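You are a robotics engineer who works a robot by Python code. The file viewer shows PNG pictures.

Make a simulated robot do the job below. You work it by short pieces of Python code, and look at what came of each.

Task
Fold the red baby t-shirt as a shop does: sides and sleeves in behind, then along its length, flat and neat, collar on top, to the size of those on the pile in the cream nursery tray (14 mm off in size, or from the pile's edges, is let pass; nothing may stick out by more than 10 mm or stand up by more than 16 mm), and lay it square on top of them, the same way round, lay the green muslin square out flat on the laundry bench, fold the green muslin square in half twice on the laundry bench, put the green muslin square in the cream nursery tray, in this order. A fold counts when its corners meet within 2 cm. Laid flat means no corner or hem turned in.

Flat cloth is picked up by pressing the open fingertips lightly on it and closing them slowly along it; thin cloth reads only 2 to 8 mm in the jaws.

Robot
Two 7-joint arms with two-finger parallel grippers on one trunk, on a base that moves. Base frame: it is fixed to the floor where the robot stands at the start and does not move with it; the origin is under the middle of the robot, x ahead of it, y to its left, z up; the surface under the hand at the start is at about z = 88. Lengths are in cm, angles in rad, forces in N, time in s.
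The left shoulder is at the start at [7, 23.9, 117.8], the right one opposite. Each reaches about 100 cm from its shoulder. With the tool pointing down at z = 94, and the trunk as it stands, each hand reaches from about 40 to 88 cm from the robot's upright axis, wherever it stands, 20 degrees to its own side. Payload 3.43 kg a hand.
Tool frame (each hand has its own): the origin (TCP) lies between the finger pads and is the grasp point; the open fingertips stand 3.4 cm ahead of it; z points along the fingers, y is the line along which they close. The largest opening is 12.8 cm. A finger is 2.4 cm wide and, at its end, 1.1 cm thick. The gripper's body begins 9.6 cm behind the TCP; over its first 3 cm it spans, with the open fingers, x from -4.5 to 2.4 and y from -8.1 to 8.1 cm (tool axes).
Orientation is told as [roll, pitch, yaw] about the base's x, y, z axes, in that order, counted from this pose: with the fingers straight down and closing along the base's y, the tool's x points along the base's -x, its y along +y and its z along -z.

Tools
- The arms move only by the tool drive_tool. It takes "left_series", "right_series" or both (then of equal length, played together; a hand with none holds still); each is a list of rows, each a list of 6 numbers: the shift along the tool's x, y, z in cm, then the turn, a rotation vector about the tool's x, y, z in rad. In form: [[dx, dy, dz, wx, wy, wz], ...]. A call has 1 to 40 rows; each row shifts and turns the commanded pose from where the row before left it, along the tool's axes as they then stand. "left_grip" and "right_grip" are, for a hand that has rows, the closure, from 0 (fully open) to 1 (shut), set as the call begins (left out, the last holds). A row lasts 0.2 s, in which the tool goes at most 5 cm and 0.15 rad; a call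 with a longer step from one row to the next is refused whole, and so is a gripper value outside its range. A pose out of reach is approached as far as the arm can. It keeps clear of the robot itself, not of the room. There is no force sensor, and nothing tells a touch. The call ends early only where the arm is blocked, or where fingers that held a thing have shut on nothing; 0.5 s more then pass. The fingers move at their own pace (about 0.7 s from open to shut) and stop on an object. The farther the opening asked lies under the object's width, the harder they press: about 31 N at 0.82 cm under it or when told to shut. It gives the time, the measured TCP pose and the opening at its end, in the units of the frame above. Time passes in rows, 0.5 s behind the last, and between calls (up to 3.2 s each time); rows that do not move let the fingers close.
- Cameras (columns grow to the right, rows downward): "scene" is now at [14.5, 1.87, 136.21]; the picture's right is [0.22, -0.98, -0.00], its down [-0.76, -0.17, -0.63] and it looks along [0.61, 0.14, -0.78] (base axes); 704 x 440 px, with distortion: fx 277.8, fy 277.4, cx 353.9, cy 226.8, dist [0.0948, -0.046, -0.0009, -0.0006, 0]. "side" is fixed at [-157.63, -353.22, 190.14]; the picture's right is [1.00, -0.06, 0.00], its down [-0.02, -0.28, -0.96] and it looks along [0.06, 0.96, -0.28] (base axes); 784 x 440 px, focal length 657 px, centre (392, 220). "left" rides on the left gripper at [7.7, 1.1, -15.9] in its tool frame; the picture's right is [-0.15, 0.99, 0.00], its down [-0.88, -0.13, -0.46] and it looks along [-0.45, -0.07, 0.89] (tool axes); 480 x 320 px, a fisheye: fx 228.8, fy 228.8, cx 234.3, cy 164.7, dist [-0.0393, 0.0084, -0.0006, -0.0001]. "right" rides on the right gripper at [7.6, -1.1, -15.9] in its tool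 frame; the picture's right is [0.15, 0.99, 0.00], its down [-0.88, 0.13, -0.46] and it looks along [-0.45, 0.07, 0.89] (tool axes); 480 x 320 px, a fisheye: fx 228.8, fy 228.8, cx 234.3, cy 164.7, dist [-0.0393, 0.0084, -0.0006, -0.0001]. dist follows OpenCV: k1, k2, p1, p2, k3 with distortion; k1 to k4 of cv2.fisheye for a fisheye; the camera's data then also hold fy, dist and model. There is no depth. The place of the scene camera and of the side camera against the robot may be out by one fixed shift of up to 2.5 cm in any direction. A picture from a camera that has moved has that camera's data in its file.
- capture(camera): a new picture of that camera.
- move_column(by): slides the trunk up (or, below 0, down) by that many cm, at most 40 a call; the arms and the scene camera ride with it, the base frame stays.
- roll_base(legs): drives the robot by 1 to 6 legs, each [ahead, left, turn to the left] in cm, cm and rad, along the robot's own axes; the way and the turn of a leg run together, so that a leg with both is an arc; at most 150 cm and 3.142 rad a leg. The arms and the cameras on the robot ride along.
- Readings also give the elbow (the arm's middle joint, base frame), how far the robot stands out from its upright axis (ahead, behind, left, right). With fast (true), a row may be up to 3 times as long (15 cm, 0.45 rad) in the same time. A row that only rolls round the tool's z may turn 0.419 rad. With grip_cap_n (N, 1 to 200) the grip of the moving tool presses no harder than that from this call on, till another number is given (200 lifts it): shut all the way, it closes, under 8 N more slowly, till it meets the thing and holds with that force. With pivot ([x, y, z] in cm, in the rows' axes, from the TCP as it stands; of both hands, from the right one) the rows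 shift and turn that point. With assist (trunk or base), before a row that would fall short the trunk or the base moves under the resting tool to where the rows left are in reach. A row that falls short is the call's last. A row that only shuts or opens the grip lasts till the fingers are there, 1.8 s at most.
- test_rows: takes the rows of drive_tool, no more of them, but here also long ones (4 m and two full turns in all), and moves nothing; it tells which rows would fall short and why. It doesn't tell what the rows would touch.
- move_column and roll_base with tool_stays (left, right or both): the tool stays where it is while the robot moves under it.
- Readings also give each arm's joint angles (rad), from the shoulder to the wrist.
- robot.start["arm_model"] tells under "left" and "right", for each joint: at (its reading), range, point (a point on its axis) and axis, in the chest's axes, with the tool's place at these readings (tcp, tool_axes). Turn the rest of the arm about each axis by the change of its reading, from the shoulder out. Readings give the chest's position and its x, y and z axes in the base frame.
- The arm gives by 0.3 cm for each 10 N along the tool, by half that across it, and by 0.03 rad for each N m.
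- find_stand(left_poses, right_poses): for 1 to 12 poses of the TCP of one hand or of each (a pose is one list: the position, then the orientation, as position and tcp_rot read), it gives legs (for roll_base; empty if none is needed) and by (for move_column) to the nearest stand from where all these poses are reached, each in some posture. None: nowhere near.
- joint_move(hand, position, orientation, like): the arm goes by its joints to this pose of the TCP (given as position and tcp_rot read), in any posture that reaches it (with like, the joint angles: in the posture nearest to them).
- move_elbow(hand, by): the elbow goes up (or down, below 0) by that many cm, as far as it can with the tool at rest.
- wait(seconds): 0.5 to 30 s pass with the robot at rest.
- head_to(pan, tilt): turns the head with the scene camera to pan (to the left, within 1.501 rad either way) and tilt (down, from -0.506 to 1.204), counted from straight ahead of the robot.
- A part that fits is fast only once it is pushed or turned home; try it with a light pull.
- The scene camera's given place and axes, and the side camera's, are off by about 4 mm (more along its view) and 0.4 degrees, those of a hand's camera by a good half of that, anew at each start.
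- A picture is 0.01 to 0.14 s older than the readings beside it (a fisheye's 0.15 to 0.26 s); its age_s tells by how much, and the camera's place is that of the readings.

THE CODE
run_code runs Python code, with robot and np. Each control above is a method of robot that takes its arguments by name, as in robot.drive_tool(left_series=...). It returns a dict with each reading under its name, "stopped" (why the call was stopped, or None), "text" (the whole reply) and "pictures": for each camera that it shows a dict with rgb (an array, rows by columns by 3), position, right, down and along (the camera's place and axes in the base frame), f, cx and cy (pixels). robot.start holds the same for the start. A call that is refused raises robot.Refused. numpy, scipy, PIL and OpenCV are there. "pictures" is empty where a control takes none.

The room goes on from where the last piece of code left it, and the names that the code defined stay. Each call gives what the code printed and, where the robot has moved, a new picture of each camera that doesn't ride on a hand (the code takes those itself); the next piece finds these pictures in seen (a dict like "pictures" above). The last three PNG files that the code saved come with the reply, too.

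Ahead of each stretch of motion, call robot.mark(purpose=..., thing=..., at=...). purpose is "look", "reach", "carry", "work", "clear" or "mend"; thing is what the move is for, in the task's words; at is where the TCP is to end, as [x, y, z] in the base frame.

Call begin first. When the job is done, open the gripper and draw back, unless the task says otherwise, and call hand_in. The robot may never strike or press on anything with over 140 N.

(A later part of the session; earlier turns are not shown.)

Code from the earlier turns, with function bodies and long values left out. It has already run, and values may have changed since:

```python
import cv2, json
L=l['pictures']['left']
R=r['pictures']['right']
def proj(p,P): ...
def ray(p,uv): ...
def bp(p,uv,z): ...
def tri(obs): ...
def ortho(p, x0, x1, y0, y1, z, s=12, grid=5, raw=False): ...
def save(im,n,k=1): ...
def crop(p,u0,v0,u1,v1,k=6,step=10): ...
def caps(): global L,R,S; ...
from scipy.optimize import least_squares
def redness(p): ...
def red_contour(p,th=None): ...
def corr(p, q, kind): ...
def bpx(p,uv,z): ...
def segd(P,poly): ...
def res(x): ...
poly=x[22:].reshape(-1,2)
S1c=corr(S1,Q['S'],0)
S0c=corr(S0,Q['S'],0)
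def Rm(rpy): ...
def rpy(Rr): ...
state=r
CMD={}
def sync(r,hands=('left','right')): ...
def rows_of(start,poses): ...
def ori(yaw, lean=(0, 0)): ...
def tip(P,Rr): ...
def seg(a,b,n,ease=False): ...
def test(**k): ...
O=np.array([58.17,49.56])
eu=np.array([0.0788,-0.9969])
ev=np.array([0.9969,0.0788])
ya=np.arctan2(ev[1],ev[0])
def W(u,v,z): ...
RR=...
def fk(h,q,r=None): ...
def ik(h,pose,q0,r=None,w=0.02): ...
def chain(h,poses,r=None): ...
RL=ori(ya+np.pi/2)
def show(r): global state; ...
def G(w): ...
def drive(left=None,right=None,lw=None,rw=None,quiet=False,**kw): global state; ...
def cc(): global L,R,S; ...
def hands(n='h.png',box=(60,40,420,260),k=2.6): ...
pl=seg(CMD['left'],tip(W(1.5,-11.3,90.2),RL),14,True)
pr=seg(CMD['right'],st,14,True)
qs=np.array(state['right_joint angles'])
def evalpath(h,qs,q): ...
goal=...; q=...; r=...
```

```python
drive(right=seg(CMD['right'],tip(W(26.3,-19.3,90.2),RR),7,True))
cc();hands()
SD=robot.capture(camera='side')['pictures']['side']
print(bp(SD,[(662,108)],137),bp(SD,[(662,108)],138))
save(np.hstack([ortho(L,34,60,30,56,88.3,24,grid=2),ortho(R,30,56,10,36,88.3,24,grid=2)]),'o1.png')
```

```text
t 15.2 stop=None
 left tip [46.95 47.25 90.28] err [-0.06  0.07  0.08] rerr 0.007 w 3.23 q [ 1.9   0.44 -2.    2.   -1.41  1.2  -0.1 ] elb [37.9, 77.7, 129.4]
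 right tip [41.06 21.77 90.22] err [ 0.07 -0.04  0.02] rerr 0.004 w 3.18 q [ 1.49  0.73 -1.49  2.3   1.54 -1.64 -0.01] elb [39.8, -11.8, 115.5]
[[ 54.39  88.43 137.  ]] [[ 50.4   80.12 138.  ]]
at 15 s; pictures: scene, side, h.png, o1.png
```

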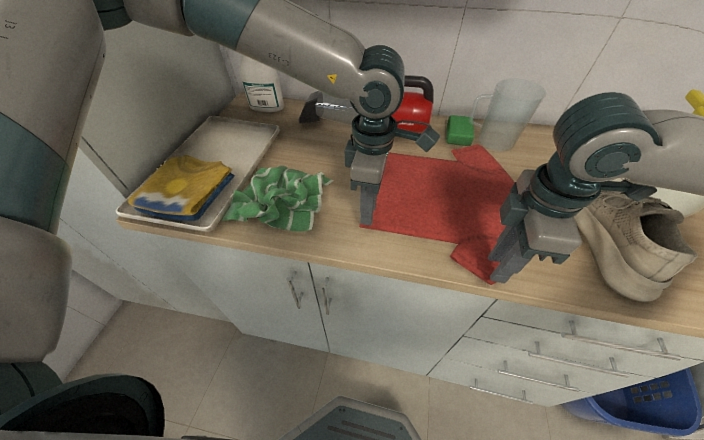

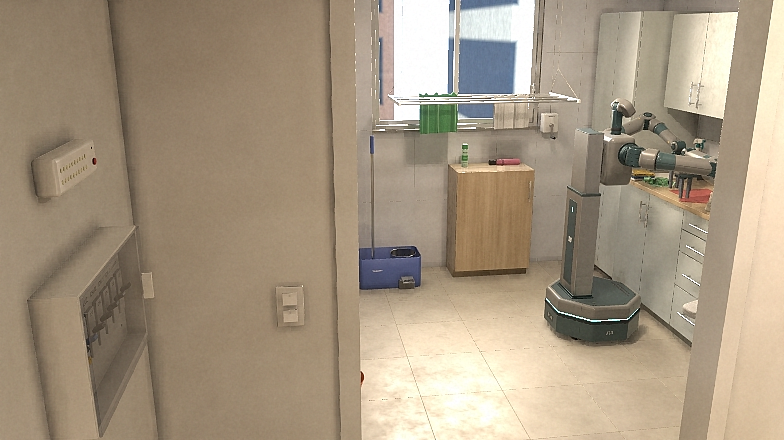

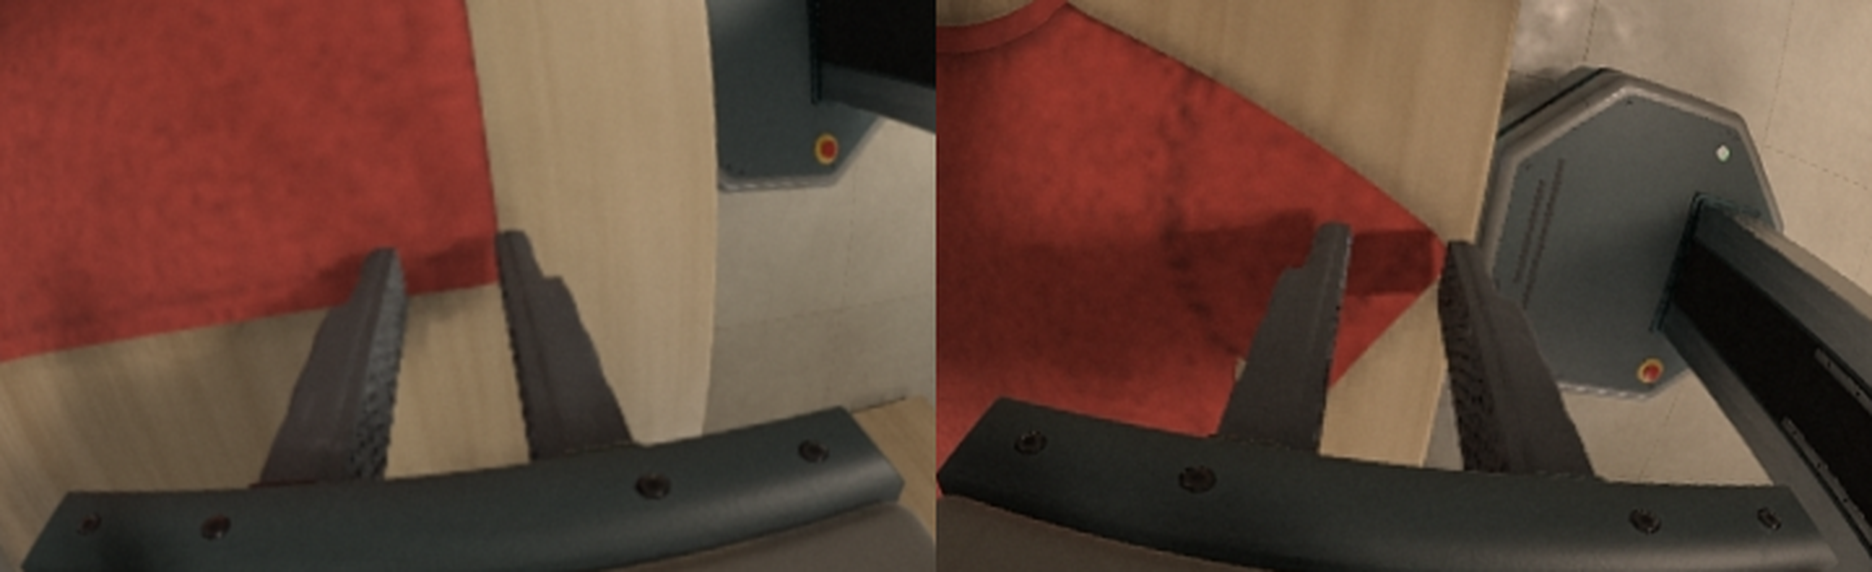

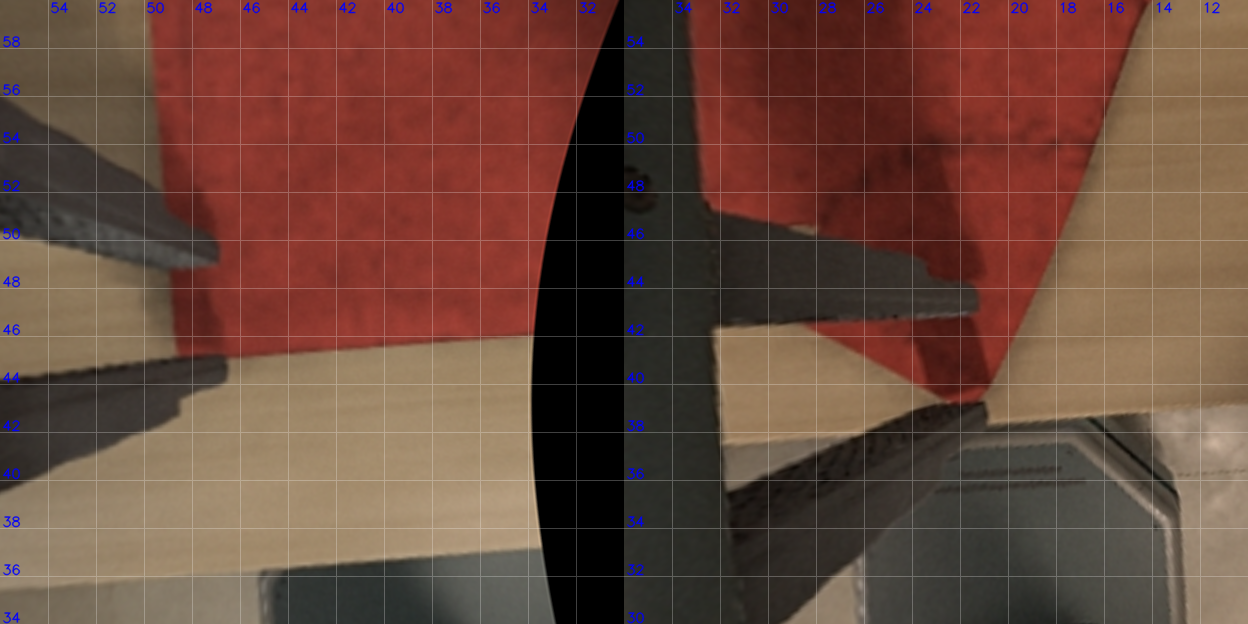

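```python
def goz(z,n):
    return drive(seg(CMD['left'],tip(W(1.4,-11.0,z),RL),n),seg(CMD['right'],tip(W(26.2,-19.0,z),RR),n))
goz(88.5,3)
goz(88.2,1)
goz(87.9,1)
cc();hands(box=(140,80,340,200),k=4.5)
```

```text
t 16.6 stop=None
 left tip [47.22 47.4  88.56] err [-0.08  0.09  0.06] rerr 0.007 w 3.23 q [ 1.87  0.44 -2.01  1.99 -1.44  1.19 -0.1 ] elb [38.3, 77.6, 128.1]
 right tip [41.32 21.86 88.54] err [ 0.03 -0.07  0.04] rerr 0.003 w 3.18 q [ 1.48  0.73 -1.52  2.3   1.51 -1.61 -0.01] elb [39.7, -11.8, 114.8]
t 17.6 stop=None
 left tip [47.24 47.37 88.32] err [-0.07  0.06  0.12] rerr 0.007 w 3.23 q [ 1.87  0.44 -2.01  1.99 -1.44  1.18 -0.09] elb [38.3, 77.6, 128.0]
 right tip [41.32 21.81 88.29] err [ 0.03 -0.12  0.09] rerr 0.003 w 3.18 q [ 1.48  0.73 -1.53  2.3   1.5  -1.61 -0.02] elb [39.7, -11.9, 114.6]
t 18.1 stop=None
 left tip [47.24 47.37 88.27] err [-0.08  0.05  0.37] rerr 0.007 w 3.23 q [ 1.86  0.43 -2.01  1.99 -1.45  1.18 -0.09] elb [38.4, 77.5, 127.9]
 right tip [41.32 21.8  88.22] err [ 0.02 -0.13  0.32] rerr 0.003 w 3.17 q [ 1.48  0.73 -1.53  2.3   1.5  -1.6  -0.02] elb [39.6, -12.0, 114.6]
at 18 s; pictures: scene, side, h.png
```

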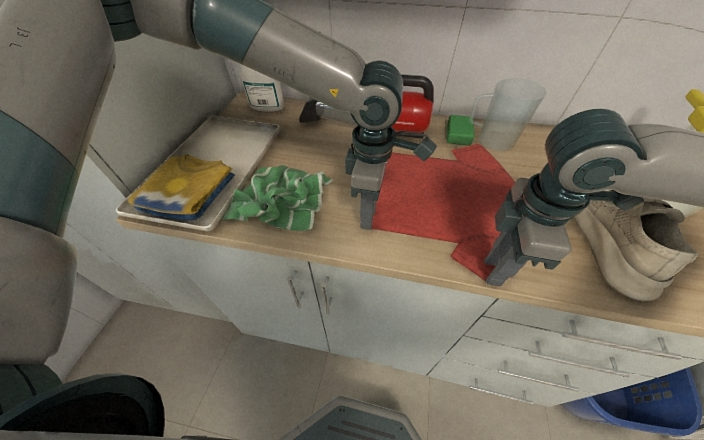

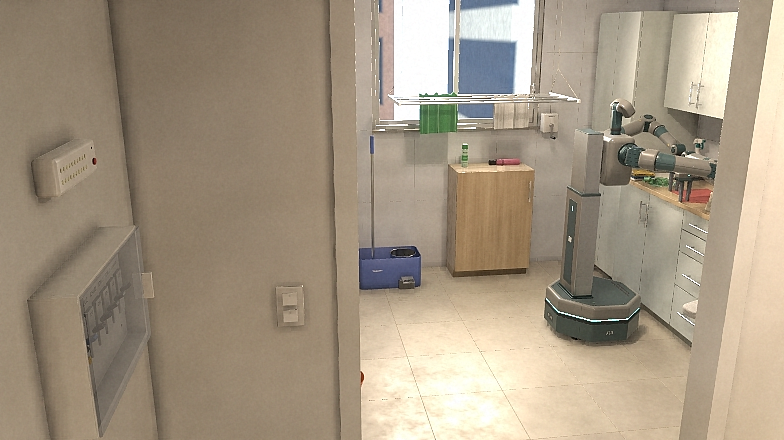

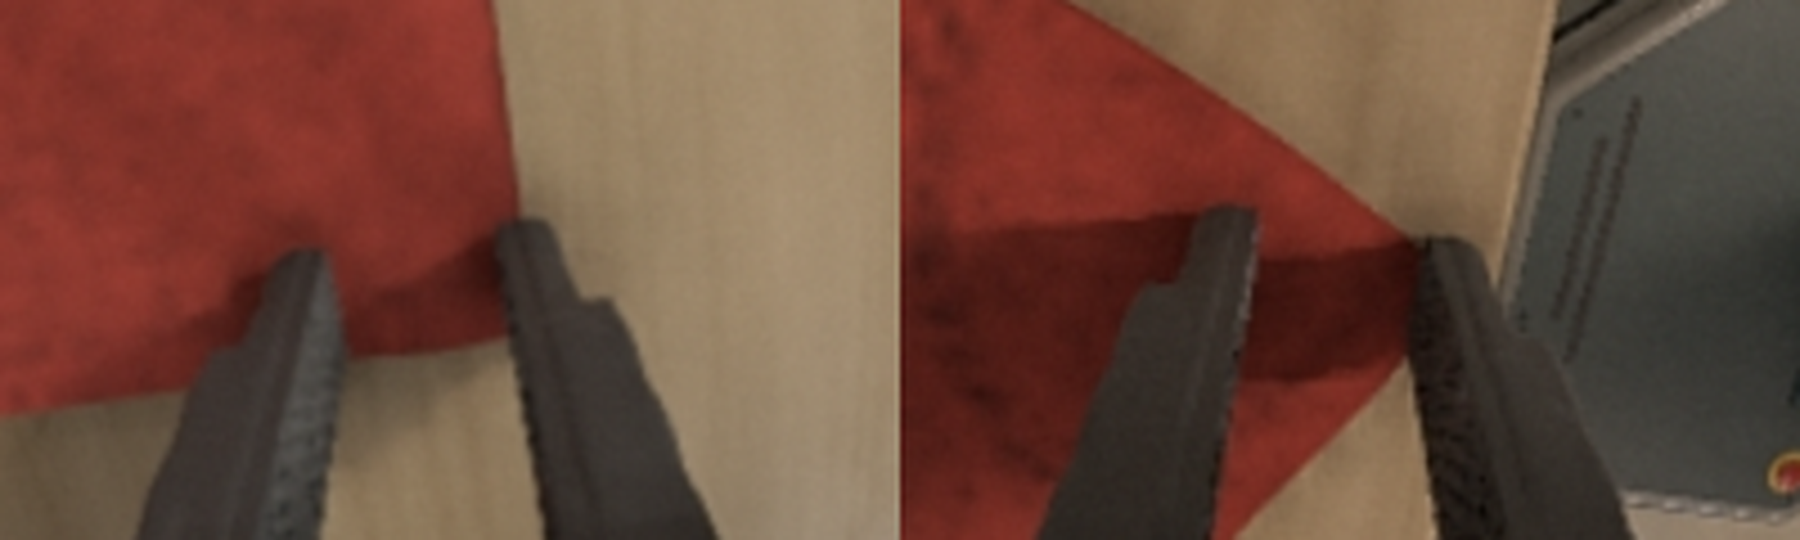

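```python
robot.mark(purpose="work",thing="red baby t-shirt",at=[float(v) for v in CMD['left'][0]])
a=tip(W(1.4,-11.0,88.05),RL);b=tip(W(26.2,-19.0,88.05),RR)
drive([a]*6,[b]*6,0,0,grip_cap_n=6)
cc();hands(box=(140,80,340,200),k=4.5)
```

```text
t 20.0 stop=None
 left tip [47.2  47.35 88.29] err [-0.12  0.05  0.24] rerr 0.003 w 0.97 q [ 1.86  0.44 -2.01  1.99 -1.45  1.18 -0.09] elb [38.3, 77.7, 127.9]
 right tip [41.33 21.76 88.24] err [ 0.03 -0.19  0.19] rerr 0.003 w 0.94 q [ 1.48  0.73 -1.52  2.3   1.5  -1.6  -0.02] elb [39.6, -12.1, 114.5]
at 21 s; pictures: scene, side, h.png
```

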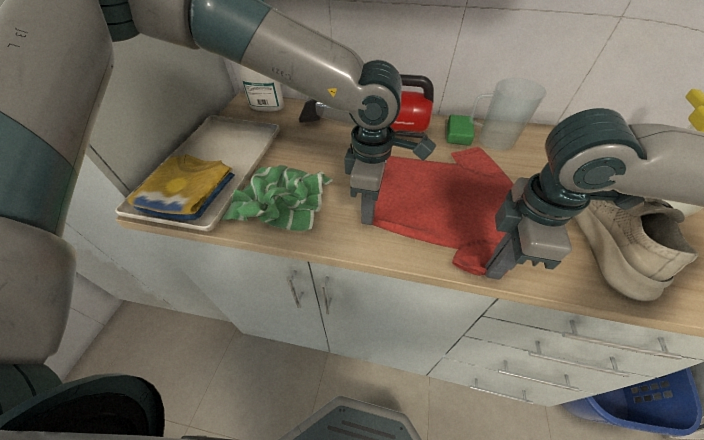

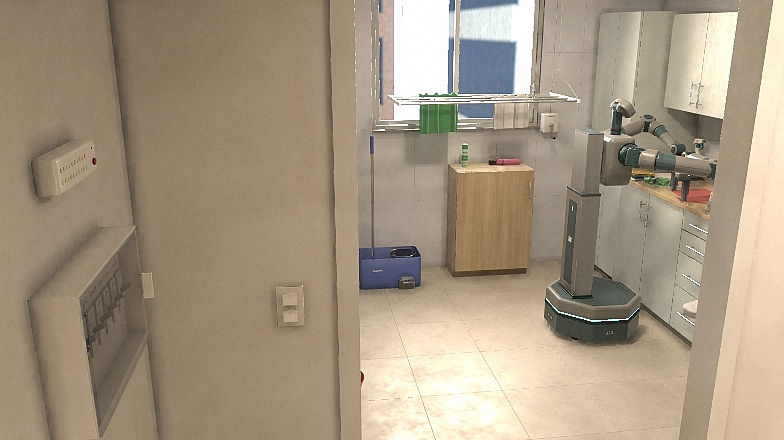

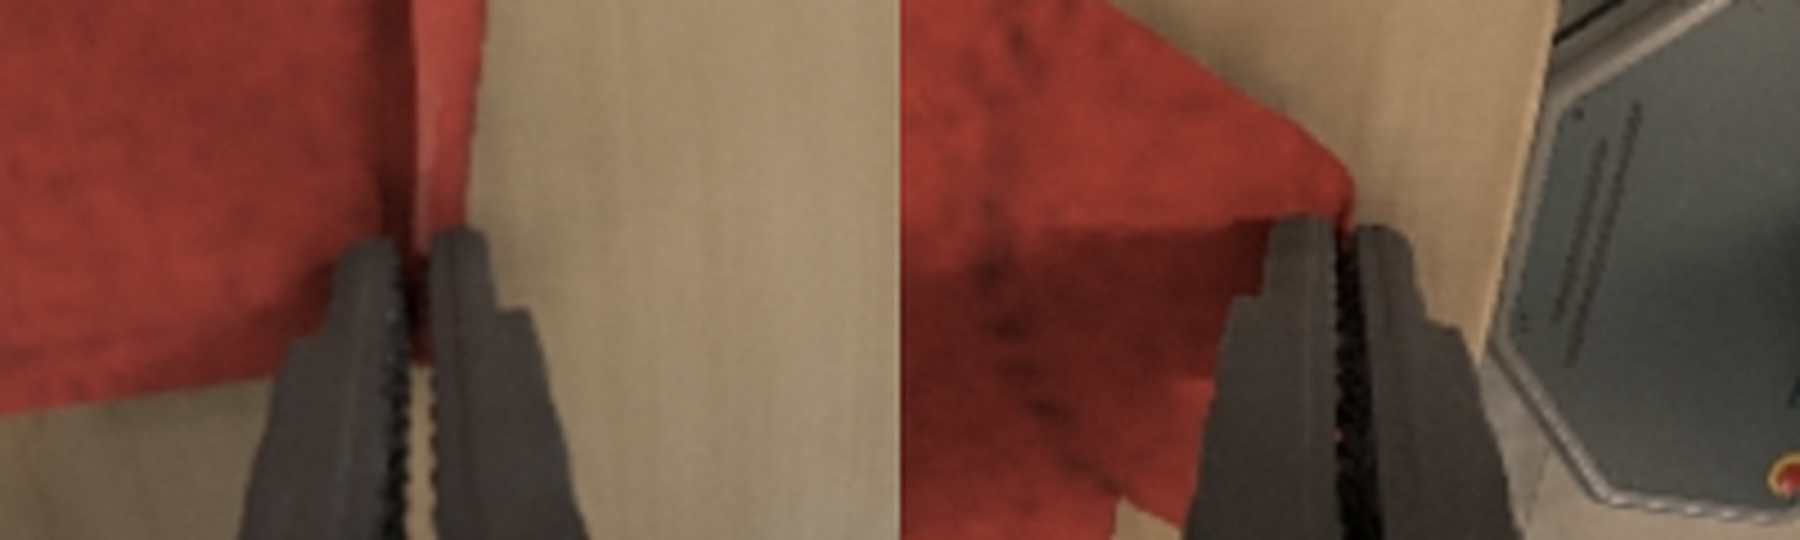

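```python
a1=tip(W(1.4,-11.0,88.9),RL);b1=tip(W(26.2,-19.0,88.9),RR)
a2=tip(W(1.4,-17.5,89.0),RL);b2=tip(W(26.2,-25.5,89.0),RR)
pl=[a,a]+seg(a,a1,2)+seg(a1,a2,7,True);pr=[b,b]+seg(b,b1,2)+seg(b1,b2,7,True)
t=test(left=pl,right=pr)
if 'every row' in t['text']:
    robot.mark(purpose="work",thing="red baby t-shirt",at=[float(v) for v in a2[0]])
    drive(pl,pr,0,0,grip_cap_n=20)
    cc();hands()
    save(ortho(S,28,88,5,60,88.4,16),'o1.png')
```

```text
every row is in reach
t 23.8 stop=None
 left tip [40.76 46.83 89.01] err [-0.08  0.04  0.01] rerr 0.003 w 0.40 q [ 1.9   0.44 -2.01  2.19 -1.5   1.16  0.11] elb [37.8, 77.9, 129.3]
 right tip [34.91 21.22 88.93] err [ 0.09 -0.2  -0.07] rerr 0.004 w 0.30 q [ 1.47  0.73 -1.52  2.49  1.51 -1.62  0.17] elb [39.5, -12.1, 114.6]
at 24 s; pictures: scene, side, h.png, o1.png
```

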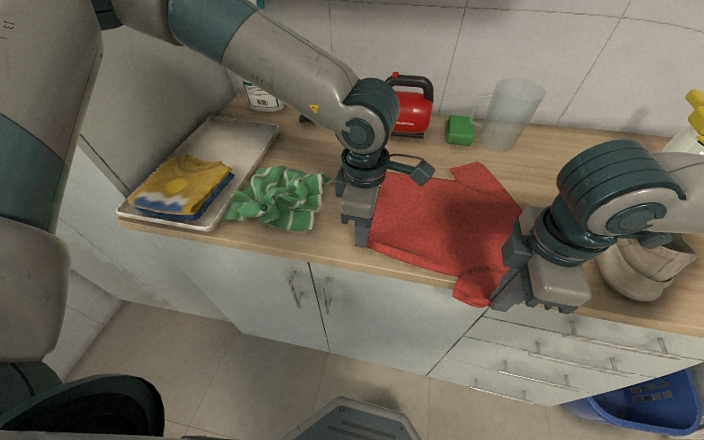

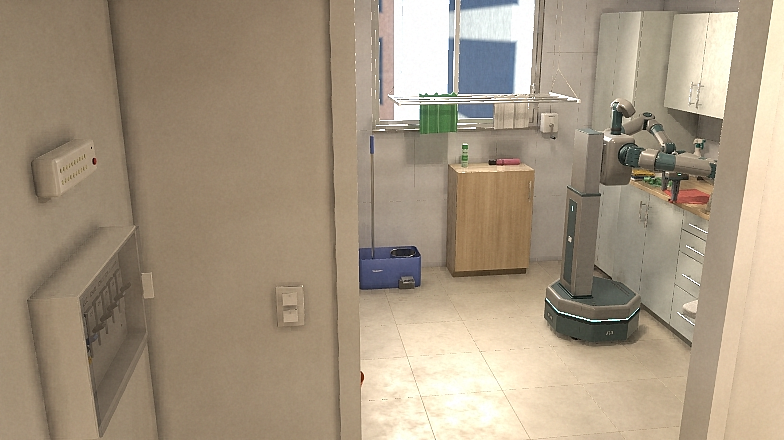

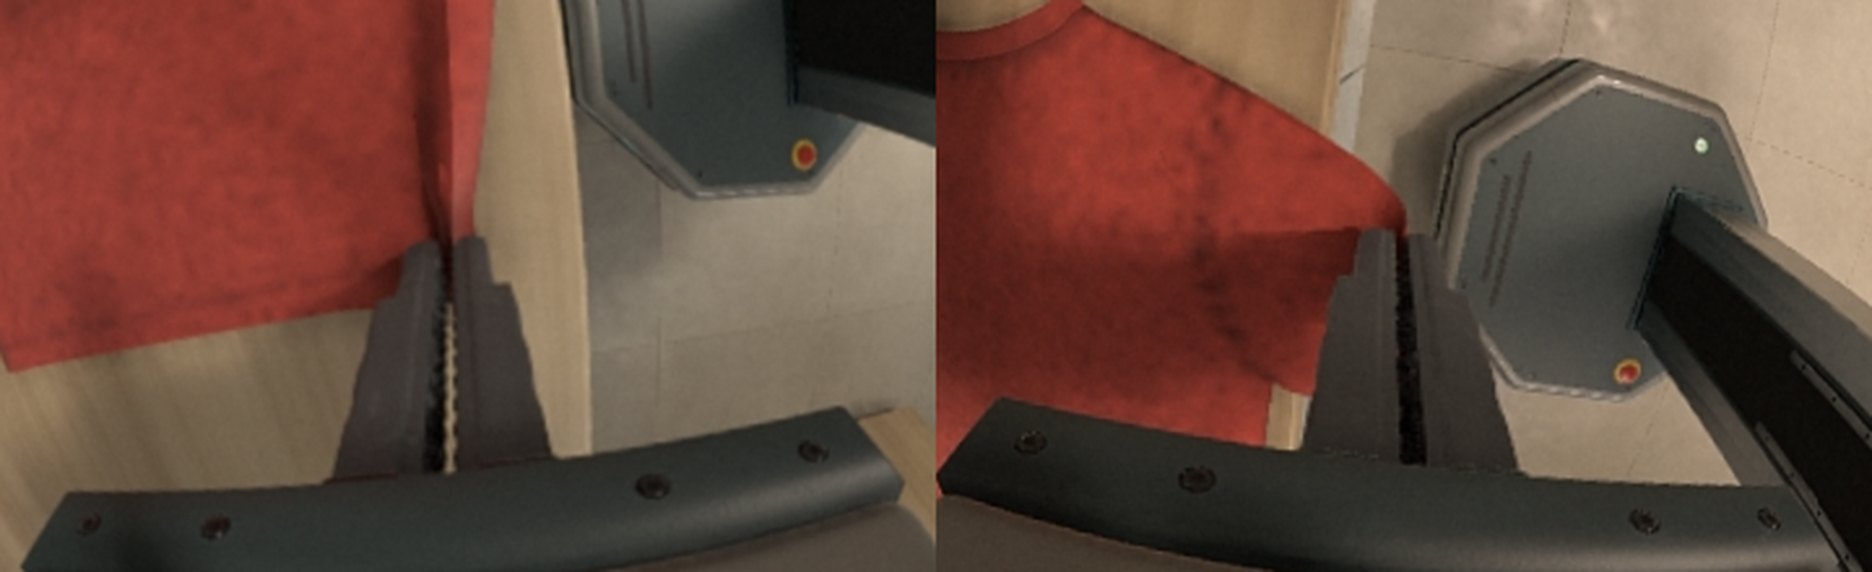

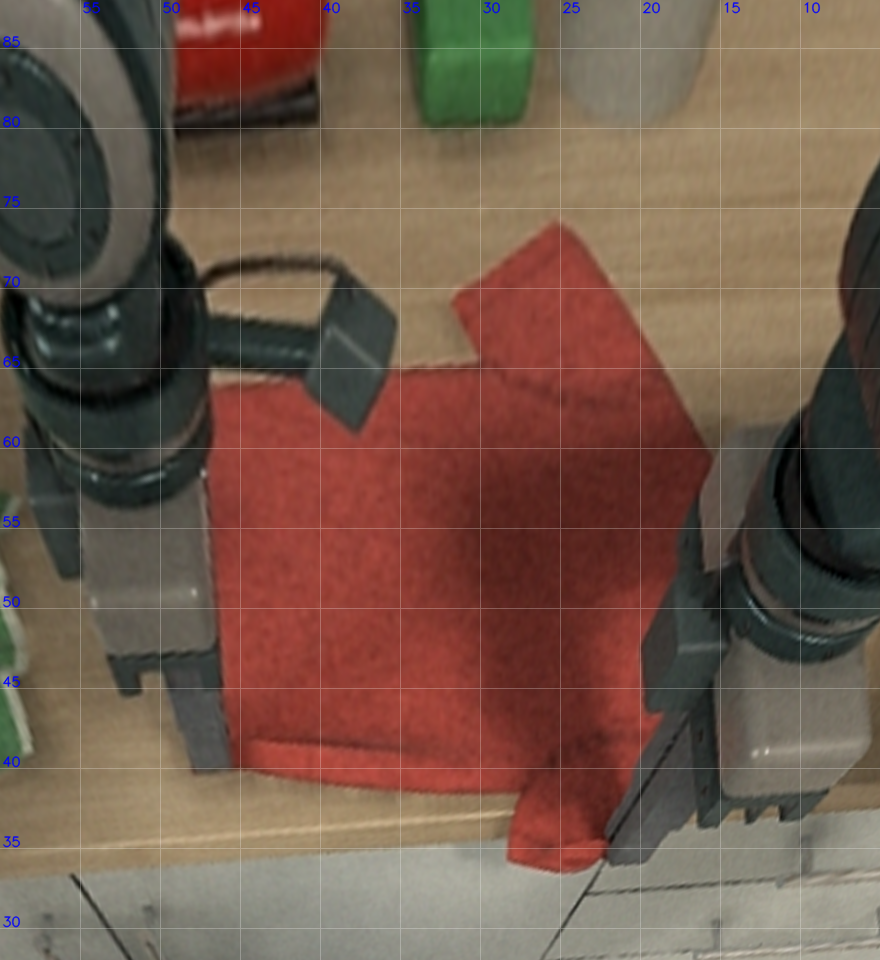

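```python
print('jug rim',tri([(S0c,(346,80)),(S1c,(520.5,88))]))
def fit_rigid(pics,poly,x0,sel=None,z=88.4):
    Ps=np.vstack([bpx(p,red_contour(p),z)[:,:2] for p in pics])
    uvp=np.c_[(poly-O0)@eu0,(poly-O0)@ev0]
    def f(x):
        c,s=np.cos(x[2]),np.sin(x[2]);e_v=np.array([c,s]);e_u=np.array([s,-c])
        U=np.c_[(Ps-x[:2])@e_u,(Ps-x[:2])@e_v];d=segd(U,uvp)
        return d*(sel(U) if sel else 1)
    s=least_squares(f,x0,loss='cauchy',f_scale=0.15);return s.x
O0,eu0,ev0=O.copy(),eu.copy(),ev.copy()
print(np.round(np.c_[(poly-O0)@eu0,(poly-O0)@ev0],1).tolist())
for ps in ([S],[L],[R],[S,L,R]): print(fit_rigid(ps,poly,np.r_[O-7.9*ev,ya],lambda U:(U[:,1]>-7)*1.))
xf=fit_rigid([S,L,R],poly,np.r_[O-7.9*ev,ya],lambda U:(U[:,1]>-7)*1.)
def setframe(xf):
    global O,eu,ev,ya
    O=np.array(xf[:2]);ya=xf[2];ev=np.array([np.cos(ya),np.sin(ya)]);eu=np.array([np.sin(ya),-np.cos(ya)])
setframe(xf)
def UV(P): P=np.asarray(P)[...,:2]-O;return np.stack([P@eu,P@ev],-1)
def tipof(h): return CMD[h][0]+3.4*CMD[h][1][:,2]
print(UV(tipof('left')),UV(tipof('right')))
```

```text
jug rim (array([ 84.73,  20.83, 102.24]), [array([ 0. , -0.7]), array([-0.3,  0.8])])
[[-0.0, -13.4], [0.0, 13.4], [20.7, 13.3], [18.9, 17.5], [25.9, 21.7], [27.3, 20.7], [31.4, 13.2], [34.5, 5.8], [35.5, 4.7], [34.4, 2.0], [34.3, -2.3], [35.6, -4.7], [34.6, -5.8], [32.3, -11.0], [30.2, -15.4], [27.1, -20.8], [26.1, -21.7], [18.8, -17.1], [20.6, -13.5]]
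[50.322 49.379  0.078]
[50.12  48.89   0.102]
[50.589 49.052  0.092]
[50.165 48.92   0.099]
[ 1.203 -9.495] [ 25.838 -17.991]
at 24 s; pictures: none, as the robot has not moved
```

```python
setframe([50.2,48.95,0.094])
def foldpath(h,yaw,vend,zend,hgt,lean,n,sgn):
    u0,v0=UV(tipof(h));z0=tipof(h)[2];o=[]
    for i in range(1,n+1):
        t=i/n;th=np.pi*t
        v=v0+(vend-v0)*(1-np.cos(th))/2
        z=z0+(zend-z0)*t+hgt*np.sin(th)
        o.append(tip(W(u0,v,z),ori(yaw,sgn*lean*min(1,t*1.15)*ev)))
    return o
yw=0.079+np.pi/2
pl=foldpath('left',yw,-6.0,89.9,0.9,0.68,18,1);pr=foldpath('right',yw,2.0,90.0,7.6,0.68,18,1)
t=test(left=pl,right=pr)
chain('right',pr[::4]+pr[-1:])
if 'every row' in t['text']:
    robot.mark(purpose="work",thing="red baby t-shirt",at=[float(v) for v in pr[-1][0]])
    drive(pl,pr)
    cc();hands()
    save(ortho(S,28,88,5,60,88.6,16),'o1.png')
```

```text
every row is in reach
right [35.1 21.5 93.8] [ 1.49  0.73 -1.5   2.44  1.6  -1.62  0.12] 0.0 elb [ 40. -12. 115.] wr [ 36.  22. 117.]
right [39.1 21.8 98.4] [ 1.55  0.71 -1.43  2.19  1.85 -1.71 -0.07] 0.0 elb [ 40. -11. 117.] wr [ 44.  22. 121.]
right [ 46.   22.5 100.2] [ 1.55  0.62 -1.42  1.83  1.96 -1.84 -0.29] 0.0 elb [ 42.  -8. 117.] wr [ 55.  23. 122.]
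right [52.9 23.1 98.4] [ 1.51  0.48 -1.45  1.41  1.98 -1.98 -0.53] 0.0 elb [ 45.  -2. 116.] wr [ 65.  24. 118.]
right [56.6 23.5 93.9] [ 1.51  0.36 -1.62  1.1   2.02 -1.99 -0.76] 0.0 elb [ 46.   3. 115.] wr [ 71.  25. 112.]
right [56.8 23.5 92.6] [ 1.5   0.35 -1.63  1.08  2.01 -1.98 -0.77] 0.0 elb [ 46.   3. 115.] wr [ 72.  25. 111.]
t 28.3 stop=None
 left tip [44.23 47.19 89.91] err [-0.11  0.07  0.01] rerr 0.005 w 0.40 q [ 1.68  0.35 -1.94  1.48 -0.83  1.59 -0.57] elb [40.9, 74.3, 121.4]
 right tip [54.75 23.14 89.98] err [ 0.11 -0.16 -0.01] rerr 0.004 w 0.29 q [ 1.61  0.35 -1.86  1.11  2.17 -1.85 -0.82] elb [46.0, 3.1, 118.6]
at 28 s; pictures: scene, side, h.png, o1.png
```

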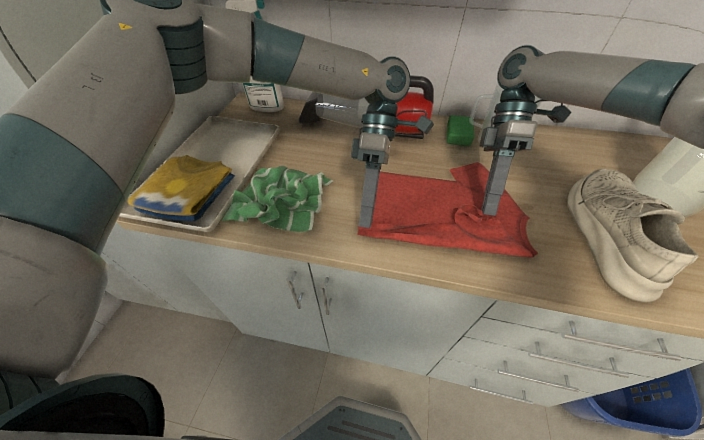

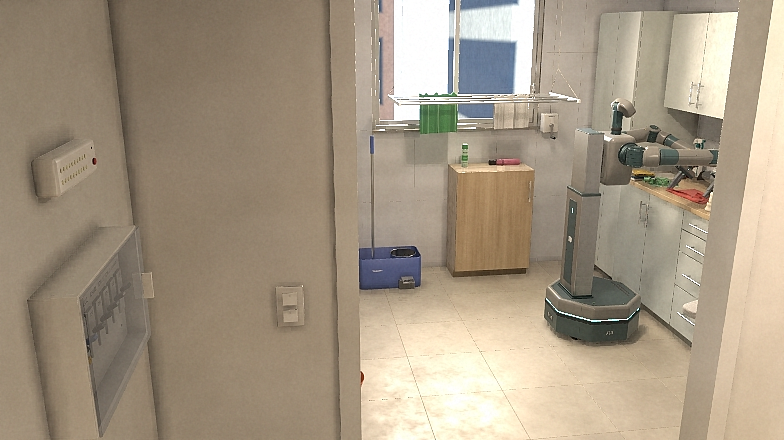

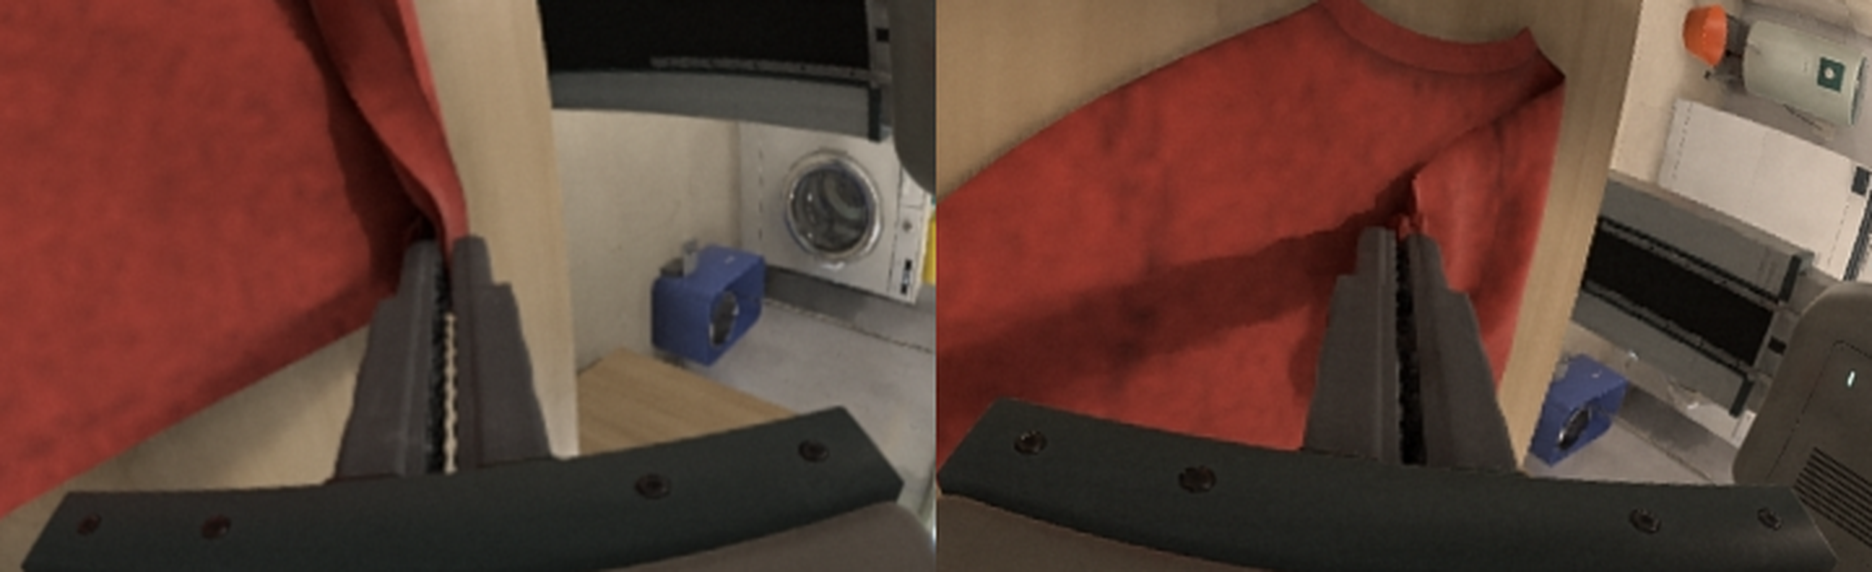

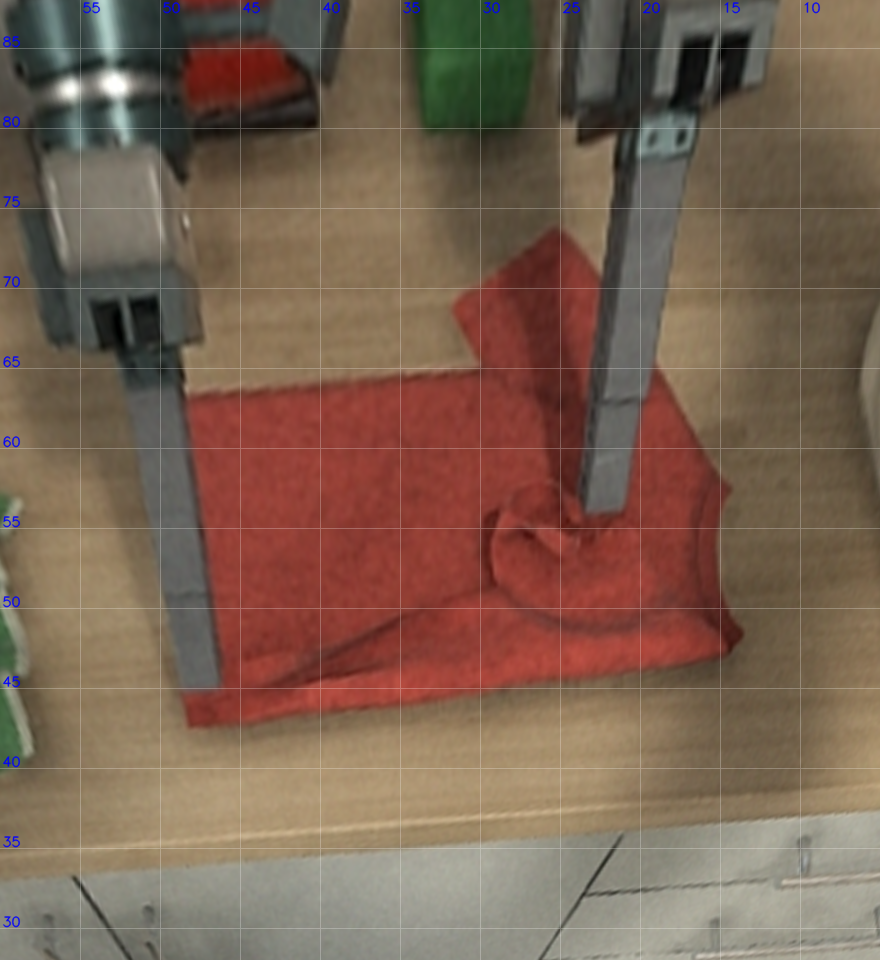

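```python
def orthoUV(p,u0,u1,v0,v1,z,s=16,grid=2,marks=()):
    # picture: right=+u, up=+v
    Wd=int((u1-u0)*s);H=int((v1-v0)*s)
    U,V=np.meshgrid(u0+(np.arange(Wd)+.5)/s,v1-(np.arange(H)+.5)/s)
    P=np.concatenate([O+U[...,None]*eu+V[...,None]*ev,np.full(U.shape+(1,),z)],-1)
    uv=proj(p,P).astype(np.float32);im=cv2.remap(np.ascontiguousarray(p['rgb']),uv[...,0],uv[...,1],cv2.INTER_CUBIC)
    im=np.clip(im*1.25,0,255).astype(np.uint8);o=im.copy()
    for u in np.arange(np.ceil(u0/grid)*grid,u1,grid): c=int((u-u0)*s);cv2.line(o,(c,0),(c,H),(255,255,255),1)
    for v in np.arange(np.ceil(v0/grid)*grid,v1,grid): c=int((v1-v)*s);cv2.line(o,(0,c),(Wd,c),(255,255,255),1)
    im=cv2.addWeighted(o,.18,im,.82,0)
    for u in np.arange(np.ceil(u0/grid)*grid,u1,grid): cv2.putText(im,'%g'%u,(int((u-u0)*s)+2,12),0,.4,(0,0,255),1,cv2.LINE_AA)
    for v in np.arange(np.ceil(v0/grid)*grid,v1,grid): cv2.putText(im,'%g'%v,(2,int((v1-v)*s)-2),0,.4,(0,0,255),1,cv2.LINE_AA)
    for v in marks: c=int((v1-v)*s);cv2.line(im,(0,c),(Wd,c),(0,255,0),1)
    return im
save(np.vstack([np.hstack([orthoUV(p,-4,40,-12,24,z,15,marks=(-7.65,7.65)) for p in (S,L,R)]) for z in (88.4,89.2)]),'o1.png')
```

```text
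at 28 s; pictures: o1.png
```

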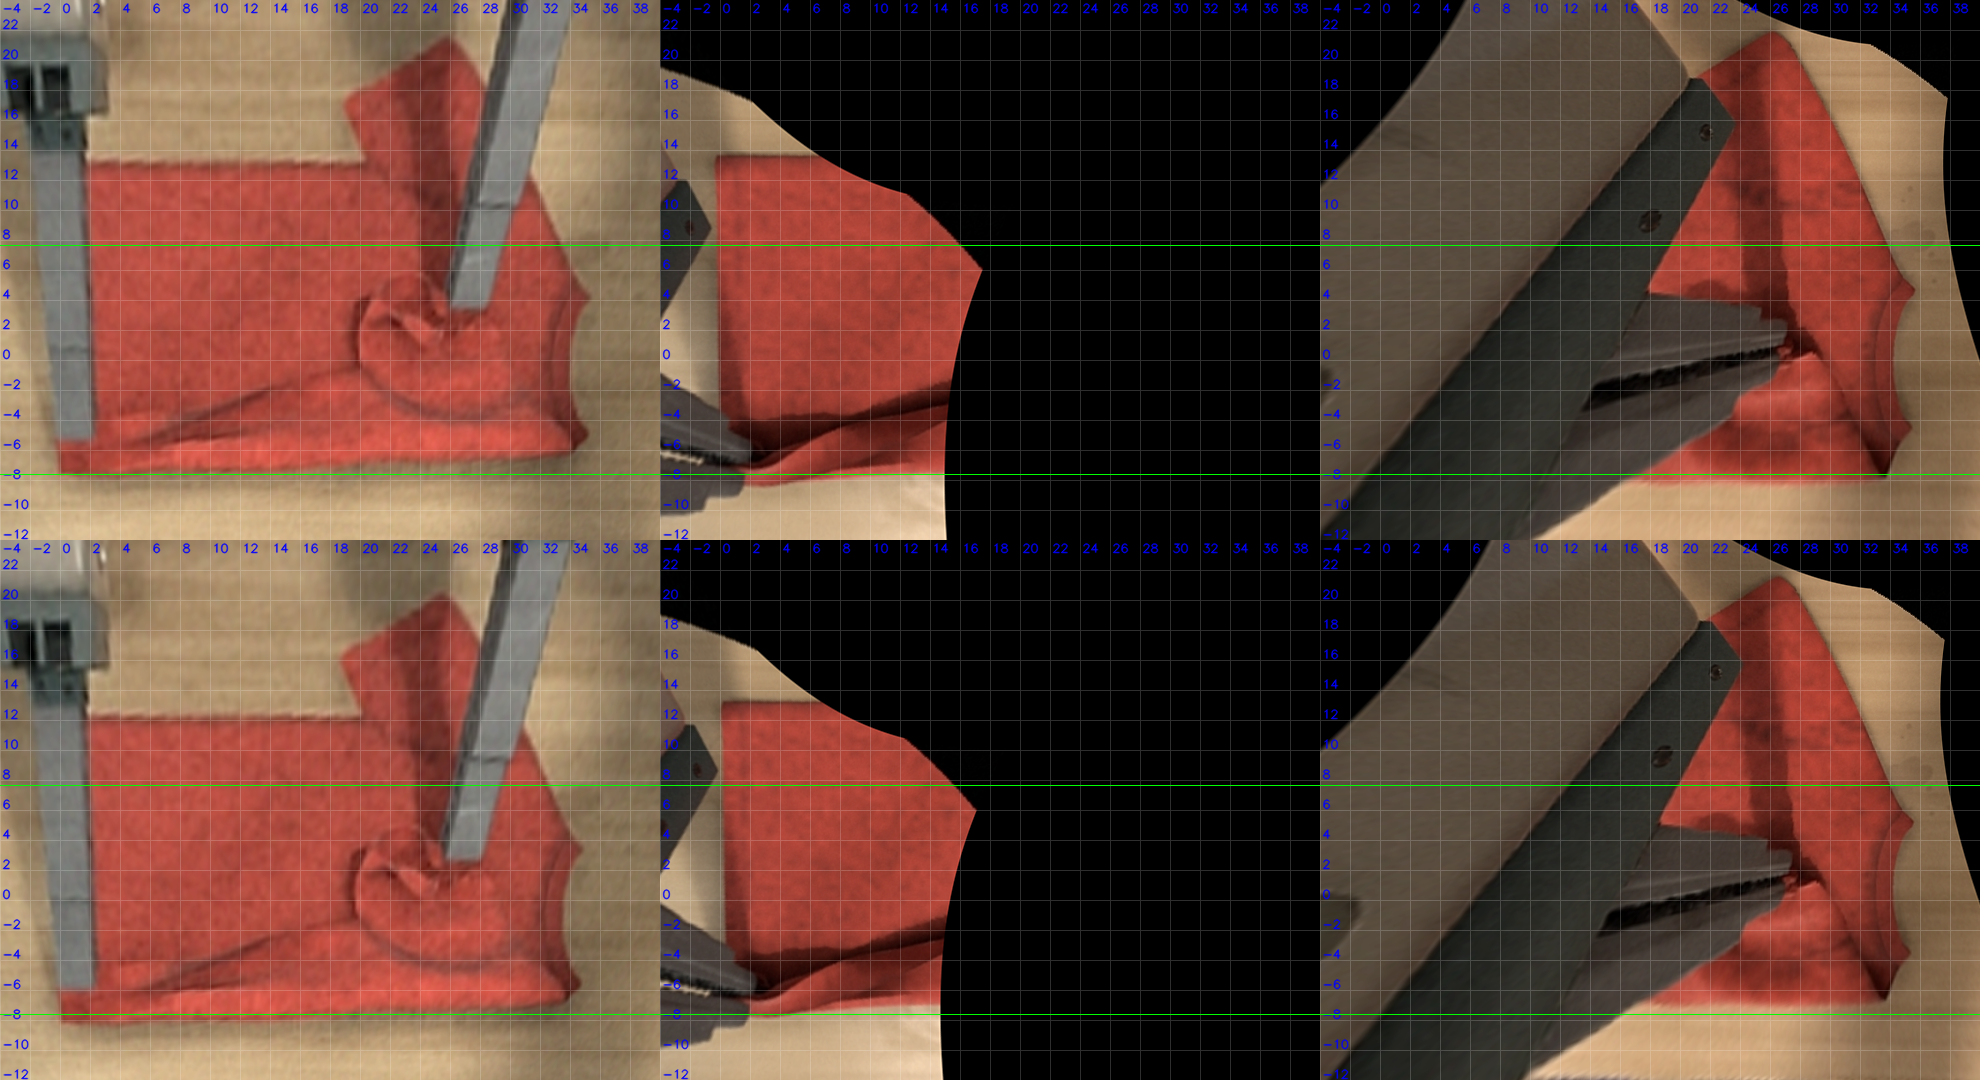

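```python
def mv(h,dv=0,du=0,dz=0,Rr=None,base=None):
    b=base or CMD[h];t=b[0]+3.4*b[1][:,2]
    return tip(t+np.r_[du*eu+dv*ev,dz],b[1] if Rr is None else Rr)
drive(seg(CMD['left'],mv('left',0.0),2),seg(CMD['right'],mv('right',-1.0),2))
robot.mark(purpose="clear",thing="red baby t-shirt",at=[float(v) for v in CMD['right'][0]])
drive(seg(CMD['left'],mv('left',0.3,0,0.4),3),seg(CMD['right'],mv('right',0.3,0,0.4),3),2.2,2.2)
cc();hands()
save(np.hstack([orthoUV(p,-4,40,-12,24,88.8,15,marks=(-7.65,7.65)) for p in (S,L,R)]),'o1.png')
```

```text
t 29.2 stop=None
 left tip [44.25 47.15 89.93] err [-0.09  0.03  0.04] rerr 0.005 w 0.40 q [ 1.68  0.35 -1.94  1.48 -0.83  1.59 -0.57] elb [40.9, 74.3, 121.4]
 right tip [53.73 22.98 89.97] err [ 0.09 -0.23 -0.02] rerr 0.004 w 0.29 q [ 1.61  0.37 -1.86  1.17  2.17 -1.84 -0.79] elb [45.8, 2.1, 118.7]
t 30.3 stop=None
 left tip [44.49 47.13 90.36] err [-0.15 -0.02  0.06] rerr 0.005 w 2.21 q [ 1.69  0.35 -1.94  1.47 -0.83  1.6  -0.58] elb [40.9, 74.2, 121.6]
 right tip [54.02 23.01 90.35] err [ 0.09 -0.22 -0.04] rerr 0.003 w 2.17 q [ 1.62  0.36 -1.85  1.15  2.17 -1.85 -0.8 ] elb [45.9, 2.3, 118.8]
at 30 s; pictures: scene, side, h.png, o1.png
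```

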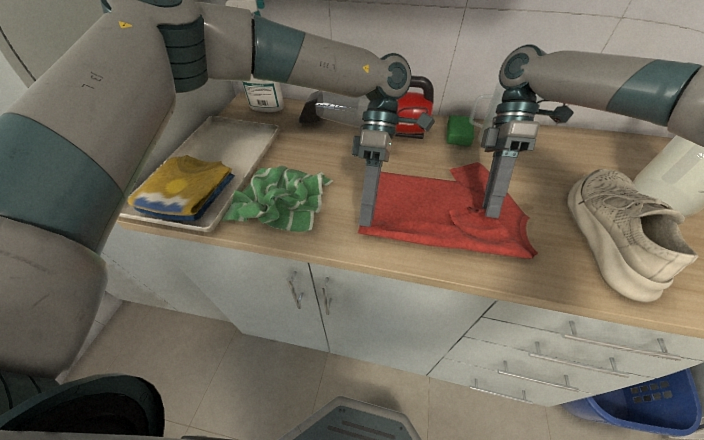

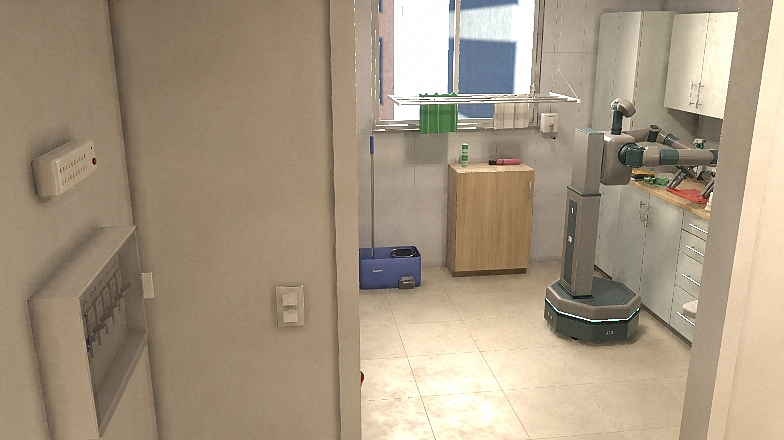

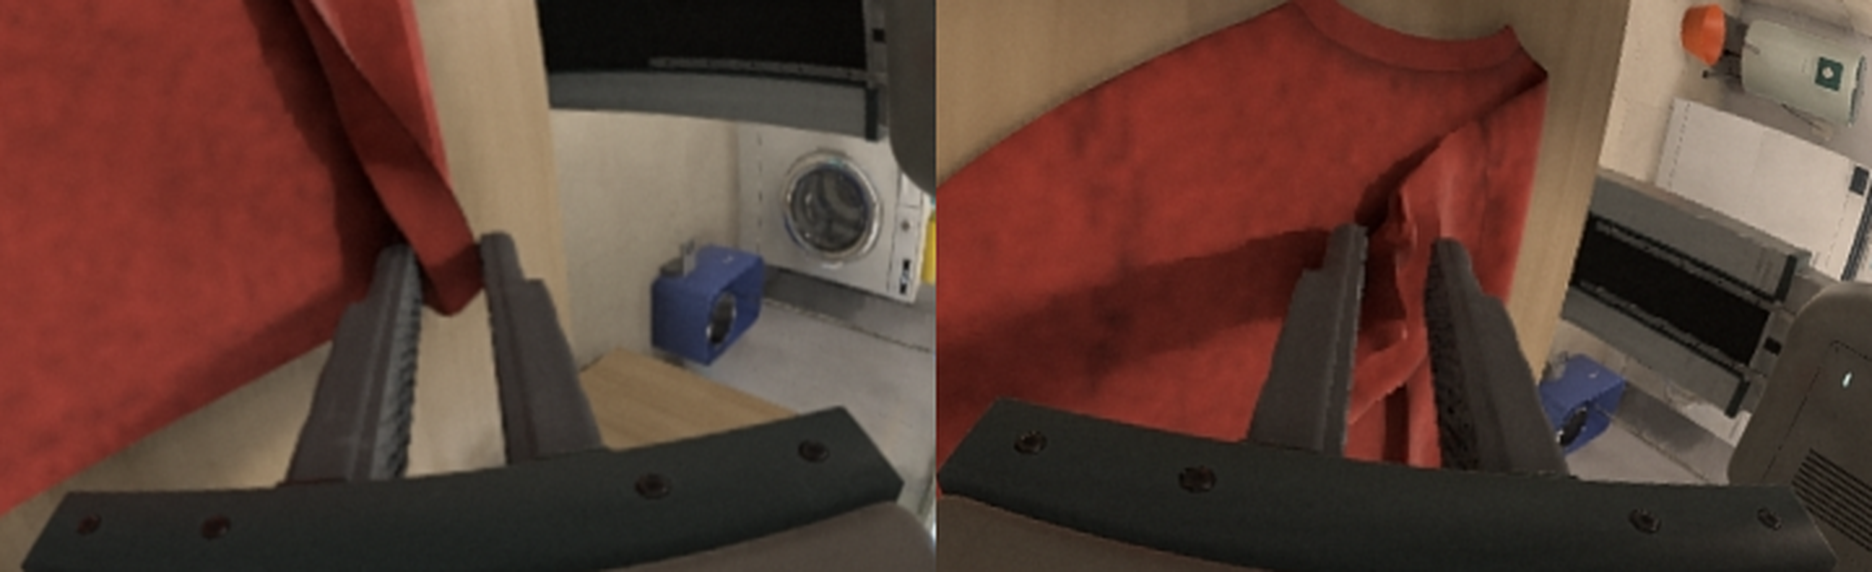

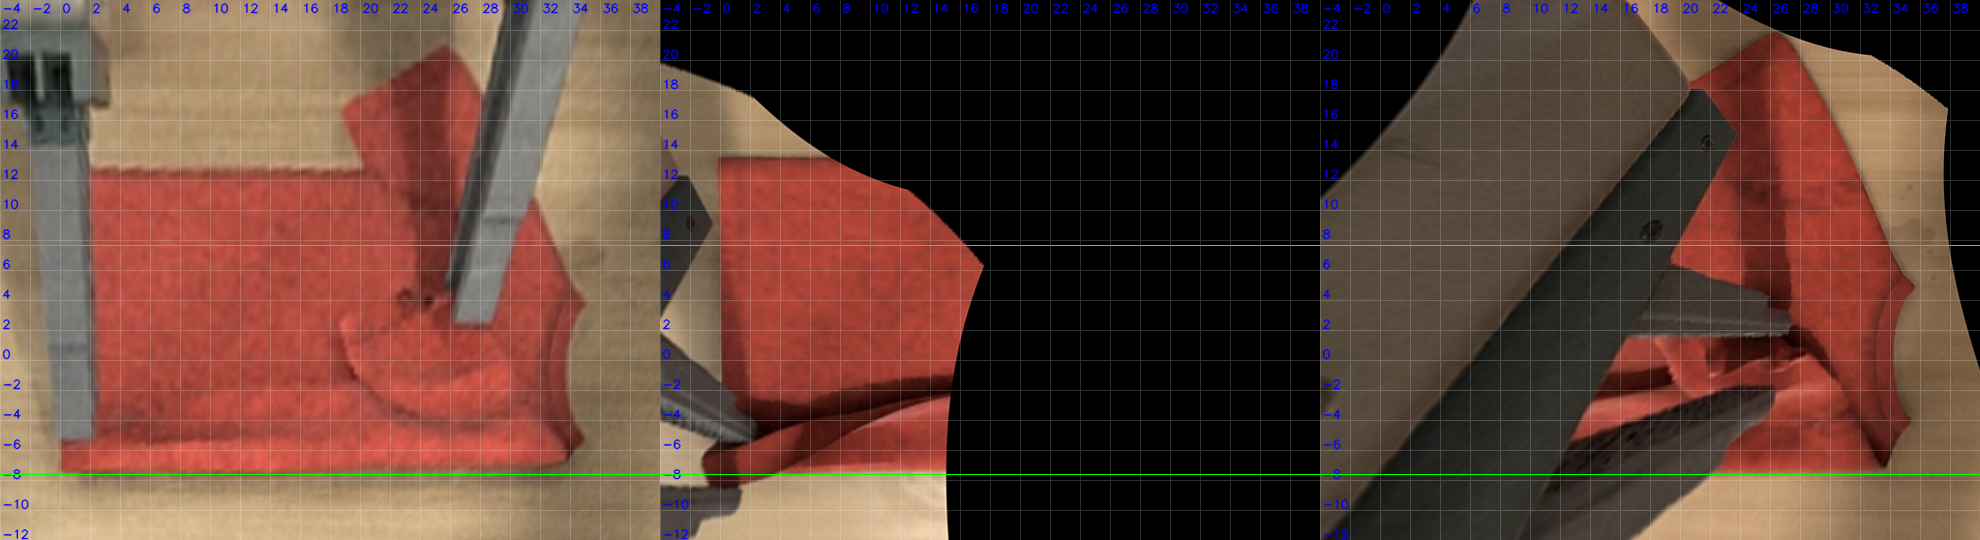

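```python
yw=ya+np.pi/2
a1=mv('left',6.0,0,-0.7,ori(yw,0.2*ev));b1=mv('right',6.5,0,-0.6,ori(yw,0.2*ev))
RL=RR=ori(yw)
a2=tip(W(1.2,10.0,91.5),RL);b2=tip(W(26.3,17.5,91.5),RR)
pl=seg(CMD['left'],a1,9)+seg(a1,a2,5);pr=seg(CMD['right'],b1,9)+seg(b1,b2,5)
t=test(left=pl,right=pr)
robot.mark(purpose="reach",thing="red baby t-shirt",at=[float(v) for v in b2[0]])
drive(pl,pr)
cc();hands(box=(60,0,480,240),k=2.2)
save(np.hstack([orthoUV(p,-4,40,-12,26,88.5,15,marks=(-7.65,7.65)) for p in (S,L,R)]),'o1.png')
save(crop(S,340,140,560,280,6),'a.png')
```

```text
every row is in reach
t 33.6 stop=None
 left tip [60.12 48.75 91.61] err [-0.14  0.07  0.11] rerr 0.004 w 2.21 q [ 1.84  0.36 -1.97  1.54 -1.3   1.28 -0.46] elb [39.7, 74.8, 127.6]
 right tip [70.18 24.2  91.61] err [ 0.08 -0.2   0.11] rerr 0.003 w 2.17 q [ 1.73  0.39 -1.85  1.22  1.78 -1.42 -0.81] elb [45.2, 1.1, 123.3]
at 34 s; pictures: scene, side, h.png, o1.png, a.png
```

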